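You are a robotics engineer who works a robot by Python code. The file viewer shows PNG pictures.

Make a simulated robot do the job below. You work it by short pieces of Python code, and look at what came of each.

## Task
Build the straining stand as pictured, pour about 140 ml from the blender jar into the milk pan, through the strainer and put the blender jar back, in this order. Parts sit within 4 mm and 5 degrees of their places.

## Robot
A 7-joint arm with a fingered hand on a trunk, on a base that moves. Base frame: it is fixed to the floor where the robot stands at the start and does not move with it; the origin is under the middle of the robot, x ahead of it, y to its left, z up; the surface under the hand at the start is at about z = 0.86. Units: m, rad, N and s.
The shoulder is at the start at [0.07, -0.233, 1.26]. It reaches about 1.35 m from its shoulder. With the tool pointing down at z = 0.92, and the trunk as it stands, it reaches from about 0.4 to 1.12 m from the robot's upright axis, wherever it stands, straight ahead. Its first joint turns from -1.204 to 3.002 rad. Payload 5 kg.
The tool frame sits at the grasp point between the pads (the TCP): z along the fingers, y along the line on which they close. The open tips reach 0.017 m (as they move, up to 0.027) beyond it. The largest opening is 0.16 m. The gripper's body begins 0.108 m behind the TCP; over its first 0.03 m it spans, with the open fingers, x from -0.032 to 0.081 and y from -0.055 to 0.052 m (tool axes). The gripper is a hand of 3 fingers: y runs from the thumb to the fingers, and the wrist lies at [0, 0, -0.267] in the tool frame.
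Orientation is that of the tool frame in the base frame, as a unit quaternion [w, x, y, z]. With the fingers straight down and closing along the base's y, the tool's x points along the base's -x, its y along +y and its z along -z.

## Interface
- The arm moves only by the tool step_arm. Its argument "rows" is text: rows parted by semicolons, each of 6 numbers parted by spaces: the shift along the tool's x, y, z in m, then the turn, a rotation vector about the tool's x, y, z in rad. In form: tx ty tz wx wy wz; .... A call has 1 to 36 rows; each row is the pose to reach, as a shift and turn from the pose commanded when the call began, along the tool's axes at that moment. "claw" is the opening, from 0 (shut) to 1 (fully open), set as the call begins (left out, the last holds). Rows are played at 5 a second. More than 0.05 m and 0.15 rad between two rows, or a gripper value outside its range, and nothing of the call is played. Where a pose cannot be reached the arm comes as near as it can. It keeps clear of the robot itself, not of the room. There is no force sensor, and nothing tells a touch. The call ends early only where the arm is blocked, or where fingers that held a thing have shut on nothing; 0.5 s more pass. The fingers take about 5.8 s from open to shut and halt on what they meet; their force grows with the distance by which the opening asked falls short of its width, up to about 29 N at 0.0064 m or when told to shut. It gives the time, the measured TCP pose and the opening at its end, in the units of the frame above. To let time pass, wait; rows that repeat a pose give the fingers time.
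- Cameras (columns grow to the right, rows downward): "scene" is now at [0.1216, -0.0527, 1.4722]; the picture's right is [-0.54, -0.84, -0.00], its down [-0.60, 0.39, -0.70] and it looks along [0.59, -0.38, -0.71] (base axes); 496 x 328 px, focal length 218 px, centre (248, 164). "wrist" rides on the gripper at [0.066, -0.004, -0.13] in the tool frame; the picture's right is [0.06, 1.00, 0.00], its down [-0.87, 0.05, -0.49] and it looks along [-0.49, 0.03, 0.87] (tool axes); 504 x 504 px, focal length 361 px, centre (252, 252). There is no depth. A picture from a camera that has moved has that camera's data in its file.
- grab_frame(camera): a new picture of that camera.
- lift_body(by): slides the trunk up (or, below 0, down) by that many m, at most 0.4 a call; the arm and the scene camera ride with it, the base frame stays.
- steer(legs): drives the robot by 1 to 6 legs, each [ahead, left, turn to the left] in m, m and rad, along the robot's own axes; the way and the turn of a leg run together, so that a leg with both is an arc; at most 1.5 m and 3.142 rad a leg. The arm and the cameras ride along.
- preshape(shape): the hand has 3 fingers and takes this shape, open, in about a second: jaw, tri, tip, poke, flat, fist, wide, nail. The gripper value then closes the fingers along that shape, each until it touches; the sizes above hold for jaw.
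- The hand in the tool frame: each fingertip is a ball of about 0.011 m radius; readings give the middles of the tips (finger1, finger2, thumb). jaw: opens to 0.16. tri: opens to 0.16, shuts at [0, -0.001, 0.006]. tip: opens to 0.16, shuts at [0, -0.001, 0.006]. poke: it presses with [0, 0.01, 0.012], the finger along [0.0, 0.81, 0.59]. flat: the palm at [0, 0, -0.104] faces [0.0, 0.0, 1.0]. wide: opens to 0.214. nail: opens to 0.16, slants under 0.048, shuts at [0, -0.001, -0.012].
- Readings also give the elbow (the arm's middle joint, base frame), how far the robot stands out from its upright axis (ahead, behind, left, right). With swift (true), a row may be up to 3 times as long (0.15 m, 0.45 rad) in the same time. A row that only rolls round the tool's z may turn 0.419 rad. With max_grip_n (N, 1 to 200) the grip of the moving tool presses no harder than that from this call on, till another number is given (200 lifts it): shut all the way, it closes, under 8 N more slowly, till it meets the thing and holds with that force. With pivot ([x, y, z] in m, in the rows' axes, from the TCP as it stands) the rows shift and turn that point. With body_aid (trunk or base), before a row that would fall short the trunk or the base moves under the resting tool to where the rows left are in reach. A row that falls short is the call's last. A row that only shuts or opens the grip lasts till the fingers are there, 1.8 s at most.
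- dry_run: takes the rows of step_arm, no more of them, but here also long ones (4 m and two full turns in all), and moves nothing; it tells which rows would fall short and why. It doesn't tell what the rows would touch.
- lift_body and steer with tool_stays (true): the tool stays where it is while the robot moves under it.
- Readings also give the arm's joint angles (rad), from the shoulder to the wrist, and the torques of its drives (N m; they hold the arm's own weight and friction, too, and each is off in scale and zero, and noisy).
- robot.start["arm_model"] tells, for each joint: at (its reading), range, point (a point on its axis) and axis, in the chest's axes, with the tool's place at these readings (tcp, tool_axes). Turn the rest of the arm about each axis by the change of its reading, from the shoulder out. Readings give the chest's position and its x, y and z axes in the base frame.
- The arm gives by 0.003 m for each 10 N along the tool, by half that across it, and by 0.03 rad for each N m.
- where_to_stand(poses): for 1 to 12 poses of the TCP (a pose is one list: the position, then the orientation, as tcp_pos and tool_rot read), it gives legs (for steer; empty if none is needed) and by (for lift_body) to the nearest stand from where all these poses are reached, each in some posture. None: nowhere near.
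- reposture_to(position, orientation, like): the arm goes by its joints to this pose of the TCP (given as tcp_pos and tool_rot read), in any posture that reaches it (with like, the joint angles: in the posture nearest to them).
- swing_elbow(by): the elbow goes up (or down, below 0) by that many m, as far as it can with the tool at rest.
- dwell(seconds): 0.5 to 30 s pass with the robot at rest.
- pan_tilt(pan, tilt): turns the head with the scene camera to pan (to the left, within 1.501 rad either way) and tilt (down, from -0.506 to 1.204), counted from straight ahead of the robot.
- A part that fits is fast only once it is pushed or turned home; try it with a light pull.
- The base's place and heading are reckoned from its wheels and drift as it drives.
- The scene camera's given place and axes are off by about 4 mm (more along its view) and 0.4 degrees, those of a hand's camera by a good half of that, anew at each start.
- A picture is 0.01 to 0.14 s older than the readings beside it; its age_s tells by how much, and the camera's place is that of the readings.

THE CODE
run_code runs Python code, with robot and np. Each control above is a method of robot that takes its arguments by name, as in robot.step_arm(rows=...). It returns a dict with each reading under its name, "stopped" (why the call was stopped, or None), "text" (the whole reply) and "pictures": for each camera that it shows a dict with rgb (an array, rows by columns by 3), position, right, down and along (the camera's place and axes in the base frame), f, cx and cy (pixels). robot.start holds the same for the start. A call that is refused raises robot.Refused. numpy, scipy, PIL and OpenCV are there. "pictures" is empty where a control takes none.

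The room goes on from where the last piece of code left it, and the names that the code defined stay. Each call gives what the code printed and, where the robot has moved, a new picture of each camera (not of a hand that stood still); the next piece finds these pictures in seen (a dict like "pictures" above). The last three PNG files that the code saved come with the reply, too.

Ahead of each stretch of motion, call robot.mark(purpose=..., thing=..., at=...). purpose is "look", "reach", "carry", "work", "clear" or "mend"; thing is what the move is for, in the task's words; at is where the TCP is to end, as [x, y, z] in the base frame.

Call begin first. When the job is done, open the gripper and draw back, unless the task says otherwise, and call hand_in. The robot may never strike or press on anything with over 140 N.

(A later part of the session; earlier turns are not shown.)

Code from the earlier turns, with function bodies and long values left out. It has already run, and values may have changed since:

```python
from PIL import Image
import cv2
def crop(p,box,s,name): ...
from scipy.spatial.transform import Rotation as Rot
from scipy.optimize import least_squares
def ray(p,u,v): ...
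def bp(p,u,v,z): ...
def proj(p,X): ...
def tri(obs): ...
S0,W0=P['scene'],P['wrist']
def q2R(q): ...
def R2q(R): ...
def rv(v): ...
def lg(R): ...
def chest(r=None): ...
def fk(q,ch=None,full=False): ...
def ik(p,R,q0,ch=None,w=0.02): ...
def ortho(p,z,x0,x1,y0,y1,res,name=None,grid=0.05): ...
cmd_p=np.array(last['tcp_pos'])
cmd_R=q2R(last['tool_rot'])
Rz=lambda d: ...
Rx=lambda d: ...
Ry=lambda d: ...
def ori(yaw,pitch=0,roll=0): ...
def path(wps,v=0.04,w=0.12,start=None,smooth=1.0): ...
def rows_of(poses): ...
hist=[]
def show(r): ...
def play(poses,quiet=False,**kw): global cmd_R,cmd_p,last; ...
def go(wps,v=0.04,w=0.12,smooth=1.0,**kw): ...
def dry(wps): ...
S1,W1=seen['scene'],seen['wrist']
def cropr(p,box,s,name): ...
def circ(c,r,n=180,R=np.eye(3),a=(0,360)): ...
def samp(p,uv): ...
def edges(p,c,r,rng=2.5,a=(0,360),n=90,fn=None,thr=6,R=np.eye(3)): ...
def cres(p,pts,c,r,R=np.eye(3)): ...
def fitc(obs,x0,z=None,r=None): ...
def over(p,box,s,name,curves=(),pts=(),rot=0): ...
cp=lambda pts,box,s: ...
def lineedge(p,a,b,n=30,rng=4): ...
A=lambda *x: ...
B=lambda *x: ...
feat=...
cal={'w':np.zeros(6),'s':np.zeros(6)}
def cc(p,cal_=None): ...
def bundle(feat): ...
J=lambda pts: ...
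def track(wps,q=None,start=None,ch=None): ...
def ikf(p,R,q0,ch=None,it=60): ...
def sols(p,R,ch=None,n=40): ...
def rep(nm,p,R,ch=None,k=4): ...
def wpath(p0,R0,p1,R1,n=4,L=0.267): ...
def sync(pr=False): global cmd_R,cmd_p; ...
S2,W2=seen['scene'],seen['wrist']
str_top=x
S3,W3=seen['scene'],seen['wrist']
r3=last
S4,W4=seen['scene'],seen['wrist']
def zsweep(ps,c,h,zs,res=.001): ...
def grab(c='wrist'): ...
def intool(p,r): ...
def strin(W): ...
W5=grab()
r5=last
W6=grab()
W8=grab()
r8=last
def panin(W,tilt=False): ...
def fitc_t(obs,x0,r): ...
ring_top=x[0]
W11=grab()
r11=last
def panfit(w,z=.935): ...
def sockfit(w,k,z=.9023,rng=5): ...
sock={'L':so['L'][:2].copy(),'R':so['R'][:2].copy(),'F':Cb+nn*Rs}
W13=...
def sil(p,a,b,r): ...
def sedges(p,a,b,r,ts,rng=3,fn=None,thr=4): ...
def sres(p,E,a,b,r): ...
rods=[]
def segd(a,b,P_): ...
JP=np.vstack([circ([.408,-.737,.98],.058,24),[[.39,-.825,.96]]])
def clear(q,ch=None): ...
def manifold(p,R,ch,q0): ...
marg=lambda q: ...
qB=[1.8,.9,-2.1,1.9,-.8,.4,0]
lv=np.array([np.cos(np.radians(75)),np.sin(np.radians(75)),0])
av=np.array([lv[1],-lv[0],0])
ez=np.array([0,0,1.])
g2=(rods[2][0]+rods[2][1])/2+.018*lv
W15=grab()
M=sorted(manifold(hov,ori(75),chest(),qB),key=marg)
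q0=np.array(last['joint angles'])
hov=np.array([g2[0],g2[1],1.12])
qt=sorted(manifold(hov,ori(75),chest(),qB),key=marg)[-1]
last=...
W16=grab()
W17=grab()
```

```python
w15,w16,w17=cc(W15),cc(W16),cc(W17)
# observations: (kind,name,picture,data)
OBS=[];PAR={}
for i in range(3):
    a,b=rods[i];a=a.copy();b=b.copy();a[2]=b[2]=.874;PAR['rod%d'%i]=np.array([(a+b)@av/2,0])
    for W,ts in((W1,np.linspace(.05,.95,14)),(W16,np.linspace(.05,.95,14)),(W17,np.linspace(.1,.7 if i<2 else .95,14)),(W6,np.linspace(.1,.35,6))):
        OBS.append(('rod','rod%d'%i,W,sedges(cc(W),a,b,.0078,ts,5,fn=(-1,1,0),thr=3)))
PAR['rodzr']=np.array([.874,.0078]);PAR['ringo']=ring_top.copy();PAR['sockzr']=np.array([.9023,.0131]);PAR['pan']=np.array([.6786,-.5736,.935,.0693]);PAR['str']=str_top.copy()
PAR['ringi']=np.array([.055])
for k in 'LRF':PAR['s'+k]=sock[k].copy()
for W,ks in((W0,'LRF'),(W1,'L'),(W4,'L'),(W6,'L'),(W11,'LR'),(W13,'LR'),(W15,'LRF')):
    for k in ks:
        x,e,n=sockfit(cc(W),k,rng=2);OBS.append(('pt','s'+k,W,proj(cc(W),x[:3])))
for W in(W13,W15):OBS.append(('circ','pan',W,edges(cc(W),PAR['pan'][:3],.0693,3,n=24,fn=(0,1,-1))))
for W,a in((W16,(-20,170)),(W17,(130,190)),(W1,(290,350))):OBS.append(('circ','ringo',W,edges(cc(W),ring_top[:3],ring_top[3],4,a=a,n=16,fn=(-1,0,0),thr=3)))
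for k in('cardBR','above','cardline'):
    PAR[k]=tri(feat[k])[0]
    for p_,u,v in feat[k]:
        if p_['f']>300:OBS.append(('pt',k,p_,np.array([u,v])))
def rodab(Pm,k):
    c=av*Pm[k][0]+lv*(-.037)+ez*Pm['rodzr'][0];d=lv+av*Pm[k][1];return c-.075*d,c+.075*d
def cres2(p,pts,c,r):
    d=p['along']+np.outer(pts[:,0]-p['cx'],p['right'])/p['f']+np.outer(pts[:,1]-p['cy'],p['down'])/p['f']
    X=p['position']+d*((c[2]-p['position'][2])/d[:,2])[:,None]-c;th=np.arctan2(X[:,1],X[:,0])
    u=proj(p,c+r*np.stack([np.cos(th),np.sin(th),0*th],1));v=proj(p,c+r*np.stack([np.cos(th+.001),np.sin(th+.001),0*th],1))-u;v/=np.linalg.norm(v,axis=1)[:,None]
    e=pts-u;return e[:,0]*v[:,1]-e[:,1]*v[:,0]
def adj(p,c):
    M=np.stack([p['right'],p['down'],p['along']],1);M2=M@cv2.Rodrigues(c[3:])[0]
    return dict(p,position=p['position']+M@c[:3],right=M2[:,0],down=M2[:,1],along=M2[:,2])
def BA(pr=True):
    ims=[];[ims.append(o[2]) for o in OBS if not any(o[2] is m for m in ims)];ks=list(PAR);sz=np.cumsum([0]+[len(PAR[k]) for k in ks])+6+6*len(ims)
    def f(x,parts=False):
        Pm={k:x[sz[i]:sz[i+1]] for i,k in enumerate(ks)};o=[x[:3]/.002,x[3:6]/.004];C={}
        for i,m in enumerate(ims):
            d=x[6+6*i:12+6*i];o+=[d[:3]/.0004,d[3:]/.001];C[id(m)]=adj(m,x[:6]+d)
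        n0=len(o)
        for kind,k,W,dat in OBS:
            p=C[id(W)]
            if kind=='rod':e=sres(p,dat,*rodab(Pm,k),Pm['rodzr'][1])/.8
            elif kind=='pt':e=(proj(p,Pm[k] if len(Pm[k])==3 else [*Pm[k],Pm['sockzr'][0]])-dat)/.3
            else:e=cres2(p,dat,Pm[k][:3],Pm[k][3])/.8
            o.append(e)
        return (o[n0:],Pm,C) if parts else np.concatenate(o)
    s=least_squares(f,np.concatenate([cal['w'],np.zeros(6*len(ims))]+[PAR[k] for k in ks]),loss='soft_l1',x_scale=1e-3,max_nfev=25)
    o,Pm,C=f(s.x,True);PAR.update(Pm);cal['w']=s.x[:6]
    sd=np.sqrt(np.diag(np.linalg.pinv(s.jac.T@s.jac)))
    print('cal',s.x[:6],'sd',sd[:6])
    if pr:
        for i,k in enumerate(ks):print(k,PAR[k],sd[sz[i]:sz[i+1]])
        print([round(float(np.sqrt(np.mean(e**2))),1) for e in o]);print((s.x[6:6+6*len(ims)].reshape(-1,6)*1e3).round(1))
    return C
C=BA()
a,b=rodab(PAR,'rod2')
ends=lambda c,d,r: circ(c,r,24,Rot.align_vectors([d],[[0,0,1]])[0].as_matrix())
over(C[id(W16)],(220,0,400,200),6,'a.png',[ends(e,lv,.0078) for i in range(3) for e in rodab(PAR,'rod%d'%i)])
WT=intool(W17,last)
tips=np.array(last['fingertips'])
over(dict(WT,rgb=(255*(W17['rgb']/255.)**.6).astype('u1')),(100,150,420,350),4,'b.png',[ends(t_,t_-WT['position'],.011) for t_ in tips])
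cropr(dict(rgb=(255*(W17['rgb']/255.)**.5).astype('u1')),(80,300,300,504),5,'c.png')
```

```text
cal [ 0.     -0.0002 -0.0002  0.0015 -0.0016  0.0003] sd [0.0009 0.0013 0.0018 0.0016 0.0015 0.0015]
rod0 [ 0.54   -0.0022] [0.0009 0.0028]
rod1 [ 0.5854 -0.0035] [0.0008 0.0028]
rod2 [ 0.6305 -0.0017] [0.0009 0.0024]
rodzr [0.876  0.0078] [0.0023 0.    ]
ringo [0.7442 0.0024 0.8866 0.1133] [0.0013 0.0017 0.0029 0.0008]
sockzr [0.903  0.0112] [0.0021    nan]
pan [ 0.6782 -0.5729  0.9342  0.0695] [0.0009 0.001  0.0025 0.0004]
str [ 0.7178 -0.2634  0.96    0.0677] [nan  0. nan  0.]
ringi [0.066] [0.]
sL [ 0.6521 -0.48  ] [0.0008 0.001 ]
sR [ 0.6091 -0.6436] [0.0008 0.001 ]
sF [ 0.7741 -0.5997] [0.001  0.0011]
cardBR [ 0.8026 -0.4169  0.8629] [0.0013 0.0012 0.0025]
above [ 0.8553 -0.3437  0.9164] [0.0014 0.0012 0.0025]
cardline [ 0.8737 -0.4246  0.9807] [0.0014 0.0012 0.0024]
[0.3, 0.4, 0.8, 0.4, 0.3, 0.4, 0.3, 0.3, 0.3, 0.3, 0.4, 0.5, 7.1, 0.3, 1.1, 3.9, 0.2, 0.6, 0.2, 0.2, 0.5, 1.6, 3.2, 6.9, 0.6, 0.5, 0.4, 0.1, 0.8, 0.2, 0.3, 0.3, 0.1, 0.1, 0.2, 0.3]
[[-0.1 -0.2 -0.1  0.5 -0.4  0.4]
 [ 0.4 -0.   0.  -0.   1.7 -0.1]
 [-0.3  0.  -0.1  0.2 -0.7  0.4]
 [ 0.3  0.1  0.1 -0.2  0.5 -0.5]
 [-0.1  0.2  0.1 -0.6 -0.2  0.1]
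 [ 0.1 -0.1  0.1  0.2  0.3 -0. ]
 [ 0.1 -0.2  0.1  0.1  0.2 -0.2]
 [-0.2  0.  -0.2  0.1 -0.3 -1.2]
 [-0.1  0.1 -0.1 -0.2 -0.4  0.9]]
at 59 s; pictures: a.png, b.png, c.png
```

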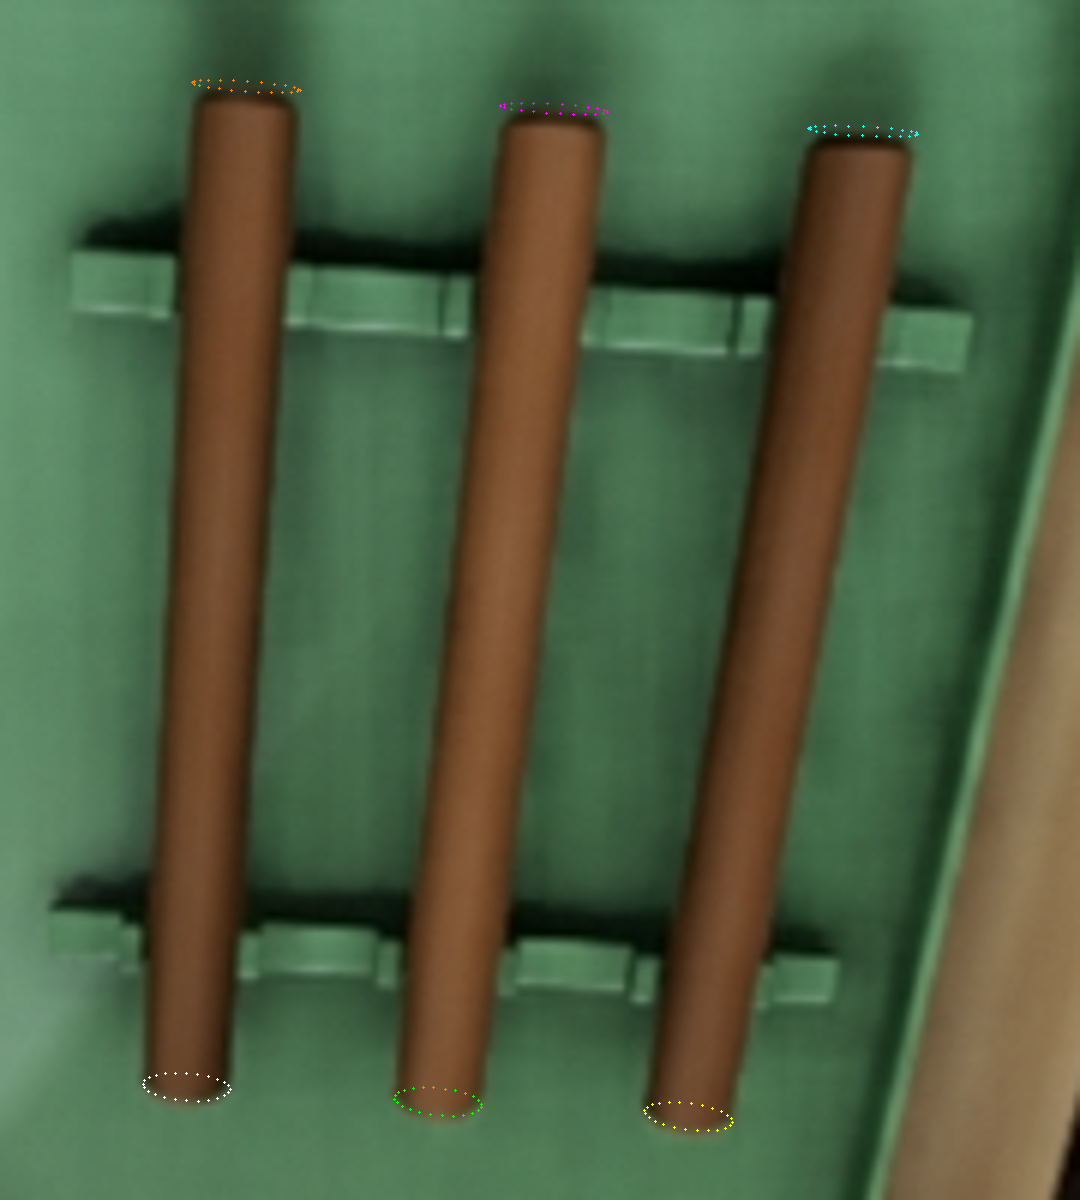

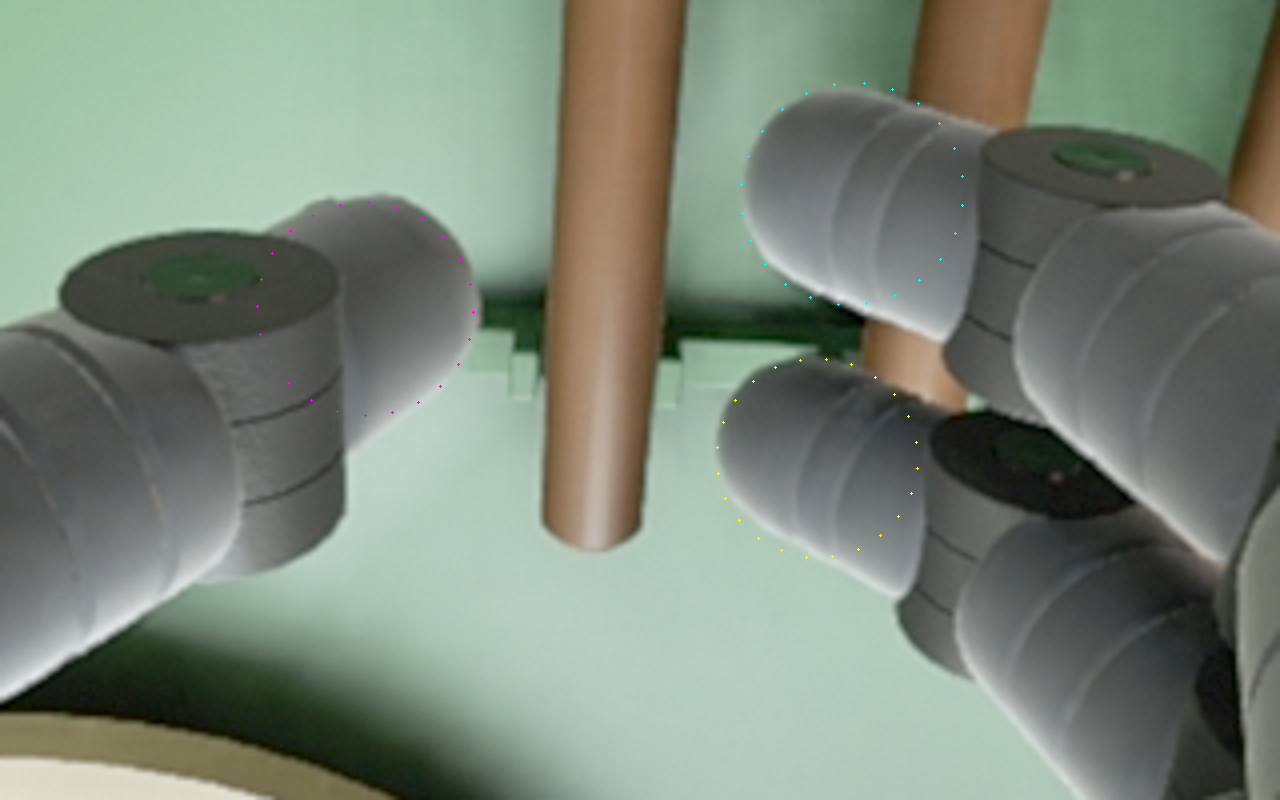

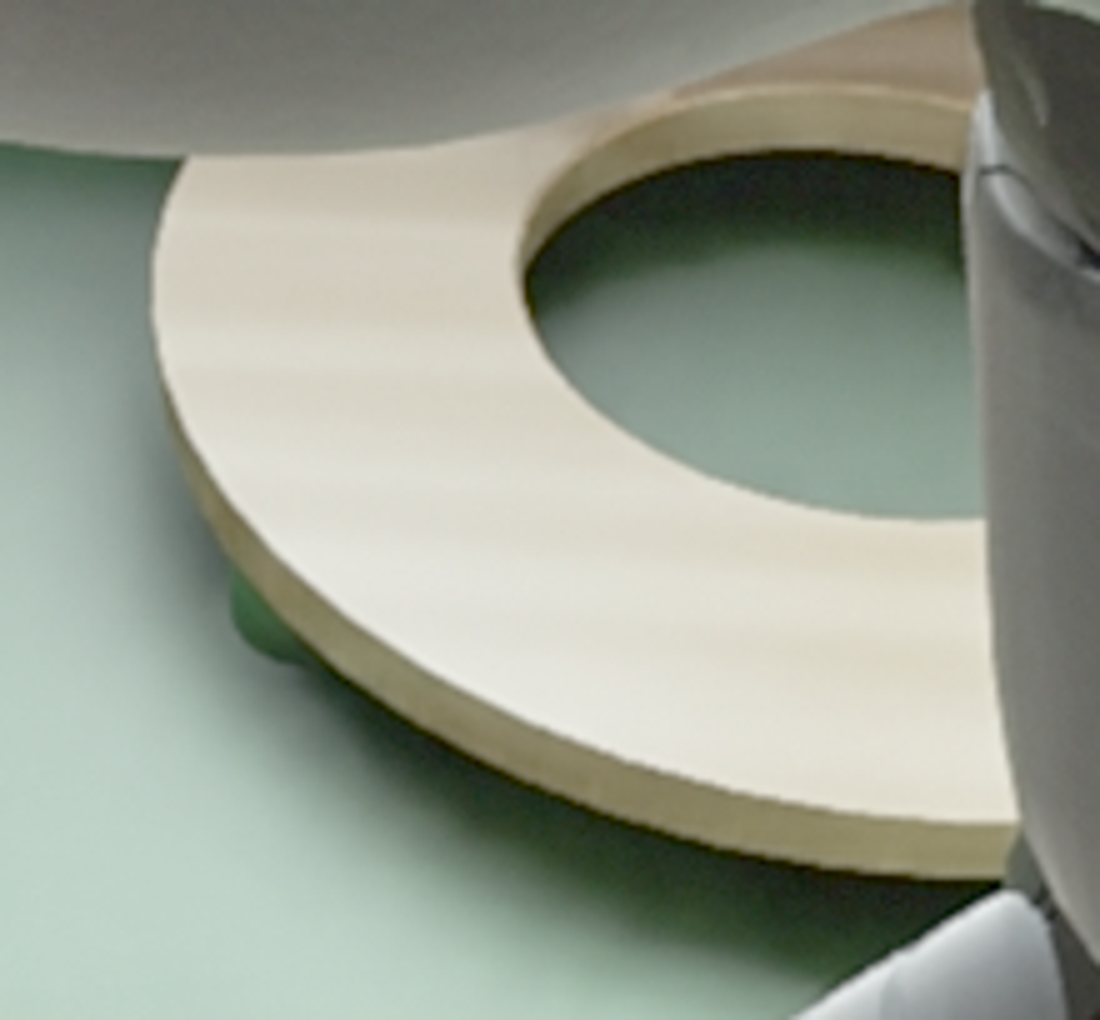

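```python
bad=[12,14,15,21,22,23];OBS=[o for i,o in enumerate(OBS) if i not in bad]
for k in 'LRF':
    for p_,u,v in feat['sock'+k]:
        if p_['f']>300 and not any(o[1]=='s'+k and o[2] is p_ for o in OBS):OBS.append(('pt','s'+k,p_,np.array([u,v])))
PAR.pop('str');PAR.pop('ringi');PAR['sockzr']=PAR['sockzr'][:1]
C=BA();WT=intool(W17,last)
def onx(p,u,v,x):
    d=ray(p,u,v);return p['position']+d*(x-p['position'][0])/d[0]
print('knuckles',onx(WT,375,189.3,.0265),onx(WT,150.5,218.5,.0125),onx(WT,467,240,.028))
w17=cc(W17)
print('bars l',bp(w17,290,236,.866)@lv,bp(w17,290,246,.866)@lv,bp(w17,310,39,.866)@lv,bp(w17,310,60,.866)@lv)
print('tray floor/bar',tri([(cc(W16),220+73/6,250/6),(w17,208,33),(cc(W1),*cp((265,877),(200,50),7))]))
g2=av*PAR['rod2'][0]+lv*(-.0362+.018)+ez*.882
sock={k:PAR['s'+k].copy() for k in 'LRF'}
for y in(65,70,75):
    a=[(g2,ori(75)),(g2+[0,0,.16],ori(75))];a+=wpath(*a[-1],[*sock['F'],1.06],ori(y,90))+[([*sock['F'],.967],ori(y,90))]
    print(y,[np.round(w[0],2) for w in a[2:]]);dry(a)
```

```text
cal [ 0.0001 -0.0007 -0.0005  0.0007 -0.0012 -0.0008] sd [0.001  0.0014 0.0019 0.0017 0.0016 0.0015]
rod0 [ 0.5399 -0.0034] [0.0009 0.0028]
rod1 [ 0.5853 -0.0047] [0.0009 0.0028]
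rod2 [ 0.6305 -0.0029] [0.0009 0.0024]
rodzr [0.8756 0.0078] [0.0024 0.    ]
ringo [0.744  0.0027 0.8863 0.1134] [0.0013 0.0017 0.003  0.0008]
sockzr [0.9032] [0.0022]
pan [ 0.6776 -0.5725  0.9345  0.0694] [0.0009 0.001  0.0026 0.0004]
sL [ 0.6517 -0.4798] [0.0008 0.001 ]
sR [ 0.6089 -0.6434] [0.0009 0.001 ]
sF [ 0.7727 -0.5992] [0.001  0.0011]
cardBR [ 0.8018 -0.4164  0.8648] [0.0014 0.0012 0.0026]
above [ 0.8542 -0.3431  0.9182] [0.0015 0.0012 0.0025]
cardline [ 0.8727 -0.4238  0.9822] [0.0015 0.0012 0.0024]
[0.3, 0.4, 0.8, 0.4, 0.3, 0.4, 0.3, 0.3, 0.3, 0.3, 0.3, 0.5, 0.4, 0.1, 0.3, 0.0, 0.1, 0.2, 0.5, 0.4, 0.2, 0.1, 0.8, 0.2, 0.2, 0.2, 0.1, 0.1, 0.2, 0.3, 0.7, 0.6, 1.3]
[[-0.3 -0.1 -0.3  0.3 -1.  -0.2]
 [ 0.4 -0.   0.  -0.   1.7 -0.1]
 [-0.4 -0.  -0.1  0.3 -0.8  0.4]
 [ 0.3  0.2  0.2 -0.3  0.4 -0. ]
 [ 0.   0.2 -0.1 -1.4  0.3  0.1]
 [ 0.1 -0.1  0.1  0.2  0.1  0. ]
 [ 0.2  0.   0.1 -0.   0.2  0. ]
 [-0.1 -0.1  0.   0.  -0.2 -0.1]
 [-0.2 -0.2  0.   0.5 -0.4 -0.1]]
knuckles [ 0.0265  0.0417 -0.0102] [ 0.0125 -0.0357 -0.0149] [ 0.028   0.0528 -0.0498]
bars l 0.011402098109610403 0.018190725842029475 -0.09054347623780541 -0.08203115973211052
tray floor/bar (array([ 0.6103, -0.2565,  0.8676]), [[0.6, 0.7], [-1.5, 0.3], [-0.5, -0.2]])
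65 [array([ 0.65, -0.25,  1.  ]), array([ 0.7 , -0.34,  1.  ]), array([ 0.74, -0.45,  1.02]), array([ 0.77, -0.6 ,  1.06]), array([ 0.77, -0.6 ,  0.97])]
every row is in reach
fingertips at the last pose, as now bent (base frame): [[0.754, -0.583, 0.952], [0.753, -0.584, 0.982], [0.797, -0.605, 0.967]]
70 [array([ 0.66, -0.25,  1.  ]), array([ 0.7 , -0.34,  1.  ]), array([ 0.74, -0.45,  1.02]), array([ 0.77, -0.6 ,  1.06]), array([ 0.77, -0.6 ,  0.97])]
every row is in reach
fingertips at the last pose, as now bent (base frame): [[0.752, -0.584, 0.952], [0.752, -0.585, 0.982], [0.798, -0.603, 0.967]]
75 [array([ 0.66, -0.25,  1.  ]), array([ 0.7 , -0.34,  1.  ]), array([ 0.74, -0.45,  1.02]), array([ 0.77, -0.6 ,  1.06]), array([ 0.77, -0.6 ,  0.97])]
every row is in reach
fingertips at the last pose, as now bent (base frame): [[0.751, -0.586, 0.952], [0.751, -0.587, 0.982], [0.798, -0.601, 0.967]]
at 59 s; pictures: scene, wrist
```

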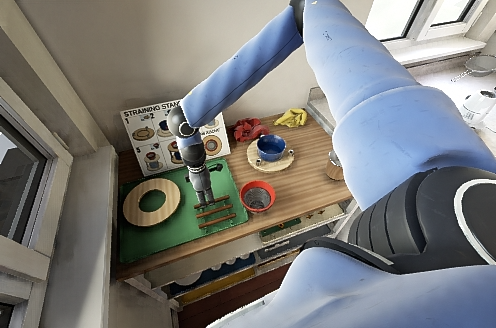

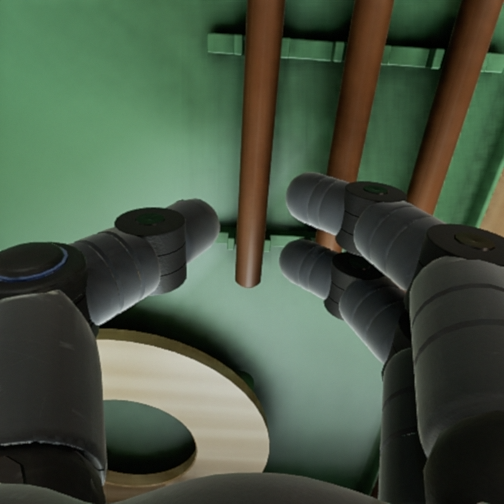

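```python
RP=ori(75)@Rx(-7)
def rodgrip(i): return av*PAR['rod%d'%i][0]+lv*(-.0185)+ez*.876-RP@[0,0,.0057]
err=np.array(last['tcp_pos'])-cmd_p
g=rodgrip(2)-0.7*err
r=go([(g+[0,0,.022],RP,.012),(g,RP,.007)],w=.05,claw=0.145)
W18=grab();r18=last
```

```text
t 60.8 stopped None tcp [0.6071, -0.1807, 0.8862] err mm [1.1 0.8 4.1] rot err deg [ 0.09 -0.38 -0.08] w 0.0236
  q [1.618, 0.637, -2.143, 1.976, -1.052, -0.058, -0.024] tau [32.37, -0.4, 15.56, 2.67, -0.3, 0.29, -0.27] elbow [0.5411, -0.5384, 1.4602]
  tips [[0.0153, 0.0224, 0.0059], [-0.0154, 0.0228, 0.006], [-0.0001, -0.023, 0.0041]] chest [0.0063, -0.0056, 1.4576] [0.0, -0.0021, -0.001]
at 61 s; pictures: scene, wrist
```

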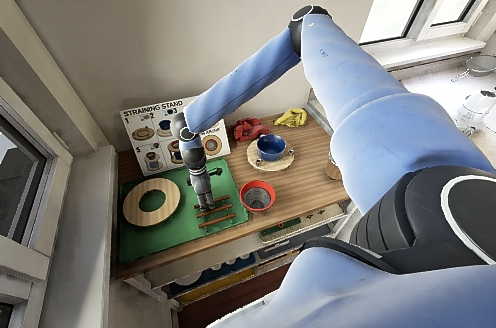

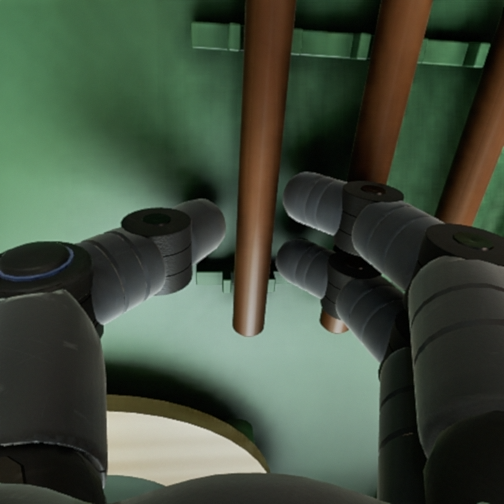

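```python
def rodin(W,x0=(0,.006,0,.006),r=None,xs=(-.045,.07),pr=True,ts=None):
    "rod in the tool frame: y,z at x=0 and at x=0.093"
    p=dict(WT,rgb=W['rgb']);x=np.array(x0,float);r=r or PAR['rodzr'][1]
    pt=lambda x,s:np.array([s,x[0]+(x[2]-x[0])*s/.093,x[1]+(x[3]-x[1])*s/.093])
    for k in range(3):
        E=sedges(p,pt(x,xs[0]),pt(x,xs[1]),r,np.linspace(0,1,60) if ts is None else ts,(8,3,2)[k],fn=(-1,1,0) if k==0 else None,thr=2)
        s=least_squares(lambda x:sres(p,E,pt(x,xs[0]),pt(x,xs[1]),r),x,loss='cauchy' if k else 'soft_l1',f_scale=.3,x_scale=1e-3);x=s.x
    if pr:print('rod y,z at tcp',(x[:2]*1e3).round(1),'at foot',(x[2:]*1e3).round(1),'res',np.median(abs(s.fun)).round(2),len(s.fun))
    return x
x=rodin(W18);R_=q2R(last['tool_rot']);print(np.array(last['tcp_pos'])+R_@[0,x[0],x[1]],np.array(last['tcp_pos'])+R_@[.093,x[2],x[3]])
w18=cc(W18)
for i in range(3):
    OBS.append(('rod','rod%d'%i,W18,sedges(w18,*rodab(PAR,'rod%d'%i),.0078,np.linspace(.12,.45 if i<2 else .95,14),5,fn=(-1,1,0),thr=2)))
C=BA()
over(dict(WT,rgb=(255*(W18['rgb']/255.)**.6).astype('u1')),(100,150,420,350),4,'b.png',[ends(t_,t_-WT['position'],.011) for t_ in np.array(last['fingertips'])])
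cropr(dict(rgb=(255*(W18['rgb']/255.)**.5).astype('u1')),(90,360,300,504),5,'c.png')
```

```text
rod y,z at tcp [1.8 7. ] at foot [1.4 7.7] res 0.15 120
[ 0.6046 -0.18    0.8795] [ 0.5807 -0.2699  0.8784]
cal [ 0.0001 -0.0007 -0.0004  0.0005 -0.0008 -0.0005] sd [0.0009 0.0014 0.0018 0.0016 0.0015 0.0015]
rod0 [ 0.5401 -0.0041] [0.0008 0.0027]
rod1 [ 0.5854 -0.004 ] [0.0008 0.0026]
rod2 [ 0.6306 -0.0019] [0.0008 0.0021]
rodzr [0.8761 0.0078] [0.0021 0.    ]
ringo [0.744  0.0025 0.8868 0.1133] [0.0012 0.0017 0.0027 0.0008]
sockzr [0.9033] [0.0021]
pan [ 0.6778 -0.5725  0.9345  0.0694] [0.0009 0.001  0.0025 0.0004]
sL [ 0.6519 -0.4797] [0.0008 0.001 ]
sR [ 0.609  -0.6433] [0.0008 0.001 ]
sF [ 0.7729 -0.5992] [0.001  0.0011]
cardBR [ 0.802  -0.4163  0.8649] [0.0013 0.0012 0.0025]
above [ 0.8544 -0.3431  0.9183] [0.0015 0.0012 0.0025]
cardline [ 0.8729 -0.4238  0.9823] [0.0014 0.0012 0.0023]
[0.3, 0.4, 0.7, 0.4, 0.2, 0.3, 0.5, 0.3, 0.3, 0.3, 0.4, 0.5, 0.4, 0.1, 0.3, 0.0, 0.1, 0.2, 0.5, 0.4, 0.2, 0.1, 0.8, 0.2, 0.2, 0.2, 0.1, 0.1, 0.2, 0.3, 0.8, 0.5, 1.3, 0.7, 1.3, 1.1]
[[-0.3 -0.1 -0.3  0.3 -1.1 -0.3]
 [ 0.4 -0.   0.  -0.   1.3 -0.1]
 [-0.4  0.1 -0.3  0.2 -1.2  0.6]
 [ 0.3  0.3  0.3 -0.4  0.4  0. ]
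 [ 0.   0.2 -0.1 -1.2  0.2  0.1]
 [ 0.1 -0.1  0.1  0.2  0.2 -0. ]
 [ 0.2  0.   0.1 -0.   0.3  0.1]
 [-0.1 -0.1  0.   0.1 -0.2 -0.1]
 [-0.2 -0.2  0.   0.5 -0.4 -0.1]
 [-0.  -0.1  0.1 -0.   0.3 -0.1]]
at 61 s; pictures: b.png, c.png
```

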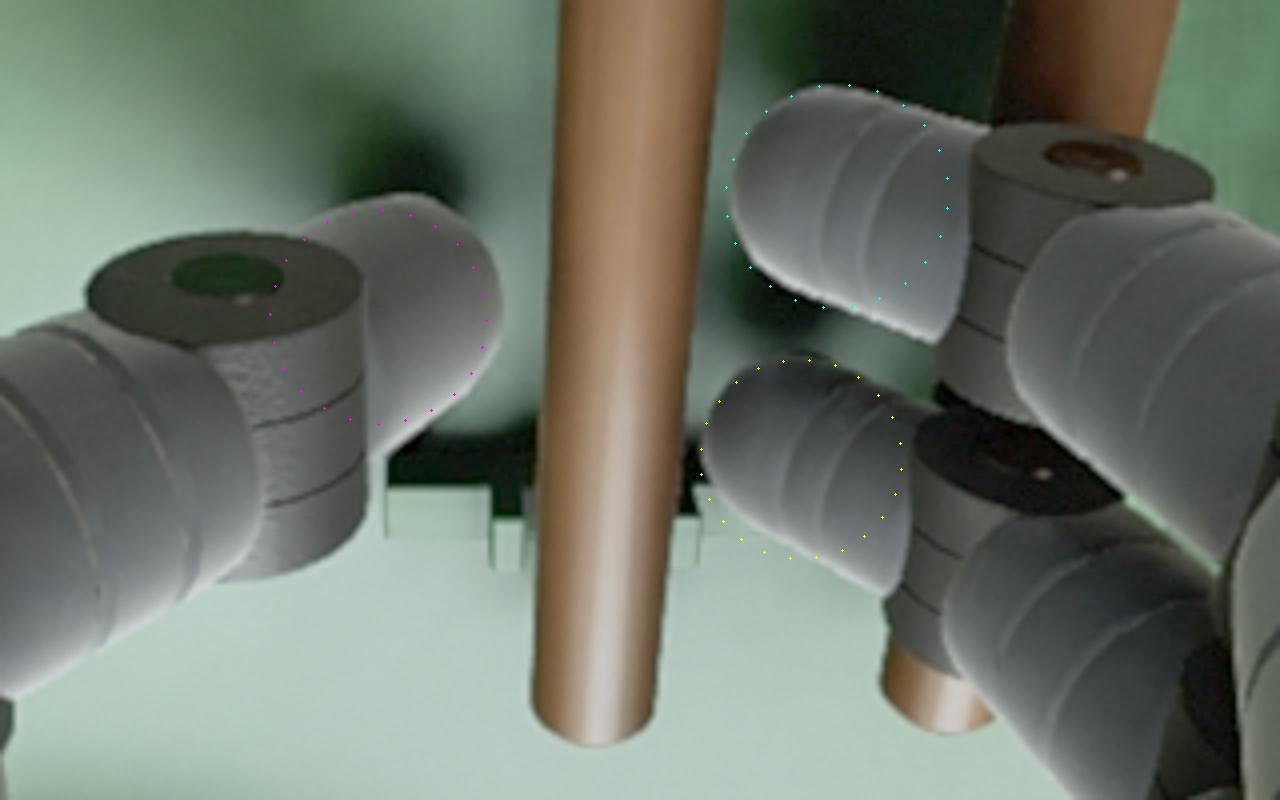

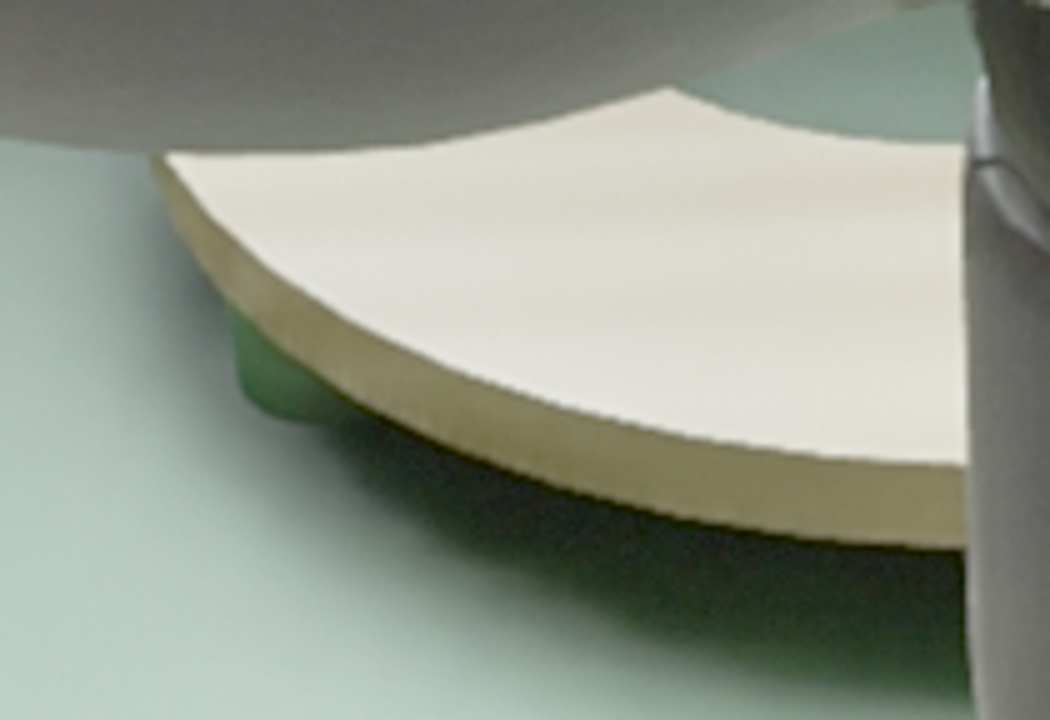

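```python
r=play([(cmd_p,cmd_R)]*3,claw=0.03,max_grip_n=7.5)
W19=grab();x=rodin(W19)
```

```text
t 62.1 stopped None tcp [0.6077, -0.1805, 0.8829] err mm [1.7 1.  0.8] rot err deg [ 0.09 -0.38 -0.08] w 0.0139
  q [1.618, 0.637, -2.143, 1.974, -1.052, -0.058, -0.024] tau [33.72, -1.0, 17.59, 2.04, -0.18, 0.22, -0.3] elbow [0.5406, -0.5441, 1.4604]
  tips [[0.0152, 0.0175, 0.0068], [-0.0147, 0.0167, 0.007], [-0.0003, -0.0175, 0.0038]] chest [0.0066, -0.0057, 1.4574] [0.0, -0.0021, -0.001]
rod y,z at tcp [0.7 5.4] at foot [0.7 8.5] res 0.28 118
at 62 s; pictures: scene, wrist
```

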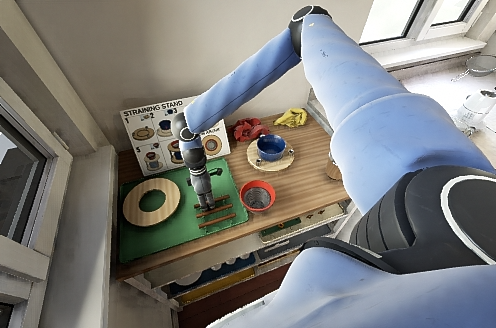

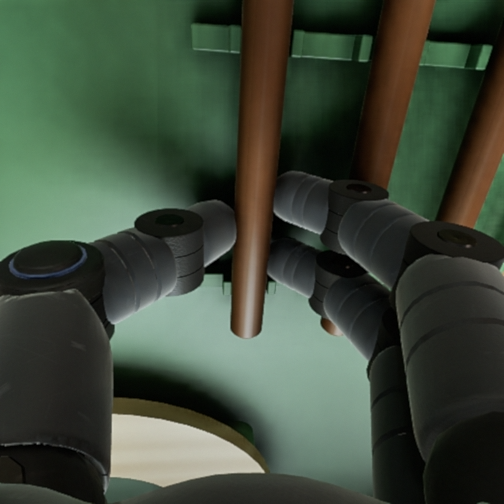

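```python
r19=last
robot.mark(purpose='carry',thing='first rod of the straining stand',at=[*map(float,sock['F']),.97])
r=go([(cmd_p+[0,0,.02],RP,.008),([cmd_p[0]+.005,cmd_p[1],1.06],ori(75),.03)],max_grip_n=16)
W20=grab();x=rodin(W20)
Image.fromarray(np.hstack([W19['rgb'][:,150:350],W20['rgb'][:,150:350]])).resize((1000,1260),Image.BICUBIC).save('a.png')
```

```text
t 64.6 stopped None tcp [0.6118, -0.1826, 1.0615] err mm [ 0.8 -1.1  1.5] rot err deg [ 0.09  0.07 -0.27] w 0.0116
  q [1.869, 0.688, -2.054, 2.178, -1.206, 0.024, 0.134] tau [34.46, -5.44, 21.34, -1.67, -0.16, 0.06, -0.3] elbow [0.5117, -0.5643, 1.5768]
  tips [[0.0154, 0.0165, 0.006], [-0.0153, 0.0166, 0.0062], [-0.0001, -0.0152, 0.0034]] chest [0.0067, -0.006, 1.4578] [0.0, -0.0021, -0.001]
rod y,z at tcp [0.8 7.1] at foot [0.9 5.8] res 0.12 120
at 65 s; pictures: scene, wrist, a.png
```

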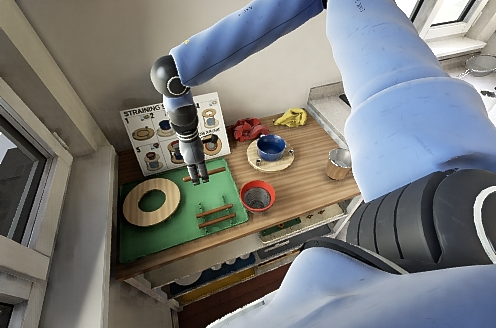

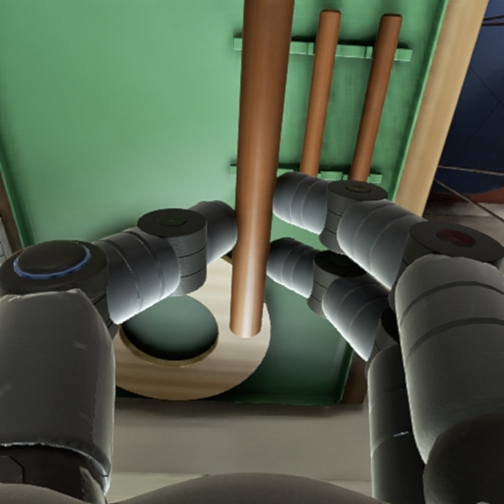

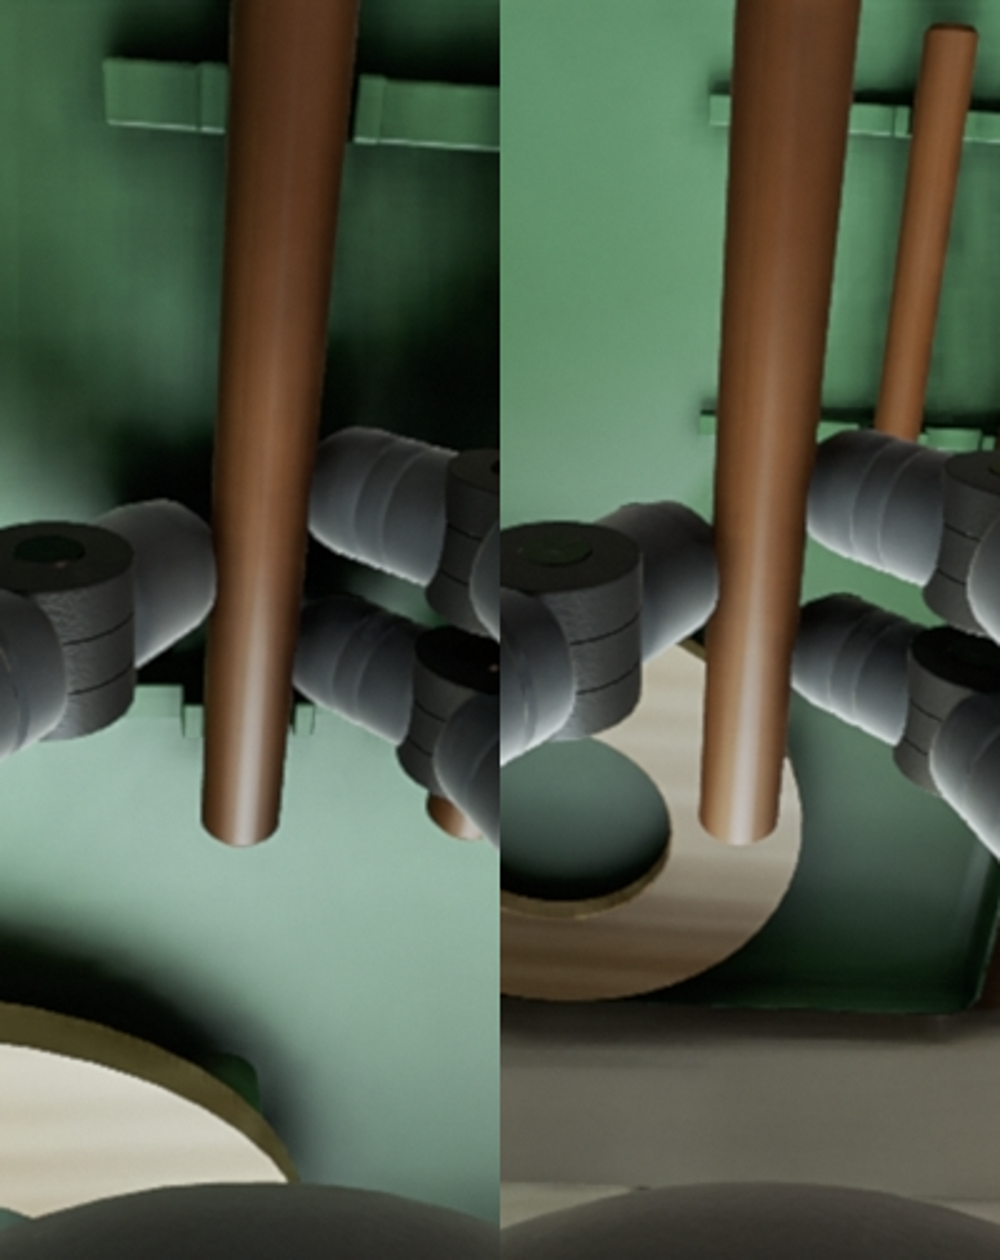

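```python
pairs=[(W0,robot.start),(W1,hist[0]),(W2,hist[1]),(W3,r3),(W5,r5),(W8,r8),(W11,r11),(W18,r18),(W19,r19),(W20,last)]
TT=[intool(W,r_) for W,r_ in pairs]
print(np.array([np.r_[t_['position'],t_['along'],t_['right']] for t_ in TT]))
Mt=Rot.from_matrix([np.stack([t_['right'],t_['down'],t_['along']],1) for t_ in TT]).mean().as_matrix()
WT=dict(WT,position=np.mean([t_['position'] for t_ in TT],0),right=Mt[:,0],down=Mt[:,1],along=Mt[:,2])
RF=ori(70,90)
a=wpath(cmd_p,cmd_R,np.r_[sock['F'],1.07]-RF@[0,.0009,.006],RF,8)
a=[(p_+[0,0,.035*np.sin(np.pi*(i+1)/8)],R_) for i,(p_,R_) in enumerate(a)]
print([p_.round(2) for p_,_ in a])
d=dry(a+[(a[-1][0]-[0,0,.105],RF)])
if 'every row' in d['text']:
    r=go(a,v=.035,w=.09);q=np.array(r['joint angles']);print(clear(q),fk(q,full=True)[2][3:6])
    x=rodin(grab())
```

```text
[[ 0.0678 -0.0031 -0.132  -0.4927  0.0299  0.8698  0.0618  0.9981  0.0006]
 [ 0.0659 -0.0039 -0.1301 -0.4896  0.0295  0.8714  0.0649  0.9979  0.0027]
 [ 0.0665 -0.0035 -0.131  -0.4906  0.0309  0.8709  0.0618  0.9981 -0.0007]
 [ 0.0681 -0.0047 -0.13   -0.4915  0.0308  0.8704  0.0633  0.998   0.0005]
 [ 0.0683 -0.0027 -0.1294 -0.4895  0.0296  0.8715  0.062   0.9981  0.0009]
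 [ 0.0673 -0.0032 -0.1294 -0.4913  0.0293  0.8705  0.0617  0.9982  0.0014]
 [ 0.0672 -0.0055 -0.1305 -0.4909  0.0317  0.8707  0.0635  0.998  -0.0006]
 [ 0.0663 -0.0039 -0.1291 -0.49    0.0289  0.8712  0.0614  0.9982  0.0013]
 [ 0.0663 -0.0025 -0.1319 -0.4891  0.0295  0.8717  0.0616  0.9981  0.0008]
 [ 0.0661 -0.0042 -0.1296 -0.4908  0.0298  0.8708  0.0613  0.9981  0.0004]]
[array([ 0.64, -0.22,  1.05]), array([ 0.66, -0.25,  1.04]), array([ 0.68, -0.29,  1.04]), array([ 0.71, -0.34,  1.04]), array([ 0.73, -0.39,  1.05]), array([ 0.74, -0.45,  1.06]), array([ 0.76, -0.52,  1.06]), array([ 0.77, -0.61,  1.07])]
every row is in reach
fingertips at the last pose, as now bent (base frame): [[0.758, -0.594, 0.95], [0.758, -0.594, 0.98], [0.788, -0.607, 0.965]]
t 69.9 stopped None tcp [0.7711, -0.605, 1.0691] err mm [-0.4  0.1 -0.9] rot err deg [0.18 0.03 0.12] w 0.0117
  q [0.819, 1.213, -1.403, 1.096, 0.688, 1.358, 0.087] tau [25.25, 32.79, 22.01, -1.11, 1.43, -0.13, -0.24] elbow [0.2453, -0.7432, 1.307]
  tips [[0.0154, 0.0165, 0.006], [-0.0153, 0.0166, 0.0062], [-0.0001, -0.0163, 0.0042]] chest [0.0045, -0.0088, 1.4602] [0.0, -0.0021, -0.001]
0.15684619066567757 [[ 0.2456 -0.7479  1.3062]
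 [ 0.5873 -0.8363  1.068 ]
 [ 0.6804 -0.8487  1.0765]]
rod y,z at tcp [ 0.5 12.6] at foot [0.8 9.4] res 0.1 120
at 70 s; pictures: scene, wrist
```

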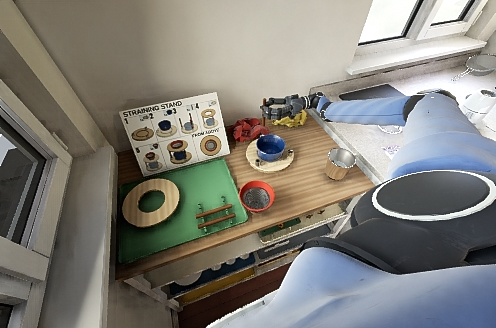

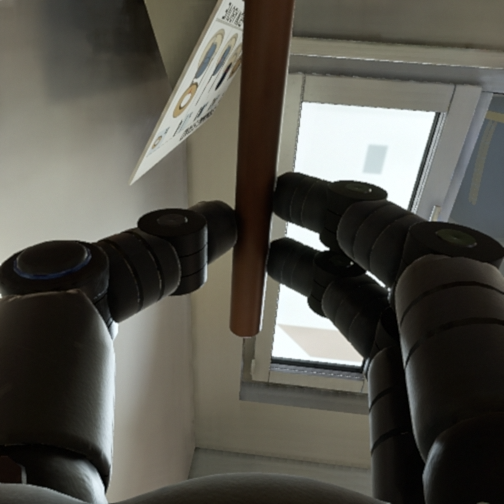

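```python
W21=grab();S21=grab('scene');s21=cc(S21)
q=np.array(last['joint angles']);pts=fk(q,full=True)[2]
seg=lambda a,b,n=20: np.linspace(a,b,n)
over(s21,(230,70,470,200),6,'a.png',[seg(pts[3],pts[4]),seg(pts[4],pts[5],5),seg(pts[5],cmd_p),JP,circ([*sock['F'],.903],.013,12),seg(cmd_p+cmd_R@[.093,0,.006],cmd_p+cmd_R@[-.056,0,.006],6)])
for z in(1.07,.97):
    M=sorted(manifold([*cmd_p[:2],z],RF,chest(),q),key=lambda q:q[4]);print(z)
    for qq in M[::3]:print('   ',qq.round(2),'clear %.3f'%clear(qq),fk(qq,None,True)[2][3].round(3))
qq=q.copy()
for z in np.linspace(1.07,.97,10):qq,e=ikf(np.array([*cmd_p[:2],z]),RF,qq)
print(qq,clear(qq))
Image.fromarray(np.hstack([W20['rgb'][280:360,210:290],W21['rgb'][280:360,210:290]])).resize((1280,640),Image.BICUBIC).save('b.png')
```

```text
1.07
    [ 0.88  1.06 -1.02  0.8  -1.47  1.39 -1.74] clear 0.247 [ 0.317 -0.71   1.282]
    [ 0.78  1.11 -0.92  0.92 -1.19  1.37 -1.46] clear 0.239 [ 0.282 -0.725  1.28 ]
    [ 0.71  1.16 -0.91  1.02 -0.87  1.37 -1.18] clear 0.231 [ 0.254 -0.738  1.284]
    [ 0.67  1.2  -0.95  1.09 -0.54  1.38 -0.9 ] clear 0.218 [ 0.235 -0.746  1.291]
    [ 0.68  1.22 -1.04  1.13 -0.2   1.39 -0.62] clear 0.201 [ 0.226 -0.751  1.298]
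    [ 0.71  1.23 -1.16  1.13  0.14  1.39 -0.35] clear 0.182 [ 0.228 -0.752  1.302]
    [ 0.76  1.22 -1.29  1.1   0.47  1.38 -0.08] clear 0.164 [ 0.237 -0.749  1.301]
    [ 0.81  1.19 -1.41  1.04  0.8   1.38  0.19] clear 0.148 [ 0.254 -0.742  1.296]
    [ 0.84  1.14 -1.5   0.95  1.12  1.37  0.47] clear 0.135 [ 0.276 -0.729  1.283]
    [ 0.84  1.07 -1.51  0.82  1.42  1.38  0.77] clear 0.125 [ 0.3   -0.709  1.26 ]
0.97
    [ 1.1   0.87 -1.89  0.51 -1.35  2.01 -1.97] clear 0.206 [ 0.415 -0.639  1.27 ]
    [ 1.03  0.92 -1.65  0.55 -1.3   1.82 -1.85] clear 0.201 [ 0.39  -0.657  1.267]
    [ 0.93  0.98 -1.37  0.66 -1.16  1.63 -1.64] clear 0.188 [ 0.352 -0.68   1.26 ]
    [ 0.82  1.03 -1.2   0.77 -0.92  1.53 -1.38] clear 0.173 [ 0.314 -0.699  1.253]
    [ 0.74  1.07 -1.13  0.87 -0.61  1.49 -1.09] clear 0.156 [ 0.285 -0.712  1.25 ]
    [ 0.69  1.1  -1.13  0.92 -0.28  1.47 -0.8 ] clear 0.137 [ 0.267 -0.719  1.249]
    [ 0.67  1.1  -1.17  0.94  0.06  1.47 -0.51] clear 0.116 [ 0.261 -0.72   1.245]
    [ 0.66  1.08 -1.22  0.91  0.4   1.47 -0.22] clear 0.095 [ 0.264 -0.714  1.236]
    [ 0.66  1.04 -1.25  0.84  0.73  1.5   0.08] clear 0.075 [ 0.275 -0.701  1.219]
    [ 0.65  0.97 -1.22  0.73  1.02  1.56  0.37] clear 0.057 [ 0.292 -0.679  1.193]
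    [ 0.62  0.88 -1.05  0.6   1.24  1.71  0.64] clear 0.044 [ 0.311 -0.647  1.16 ]
    [ 0.6   0.79 -0.78  0.51  1.34  1.96  0.82] clear 0.044 [ 0.329 -0.614  1.133]
[ 0.6636  1.0459 -1.2513  0.8474  0.697   1.4925  0.05  ] 0.07658485530751213
at 70 s; pictures: a.png, b.png
```

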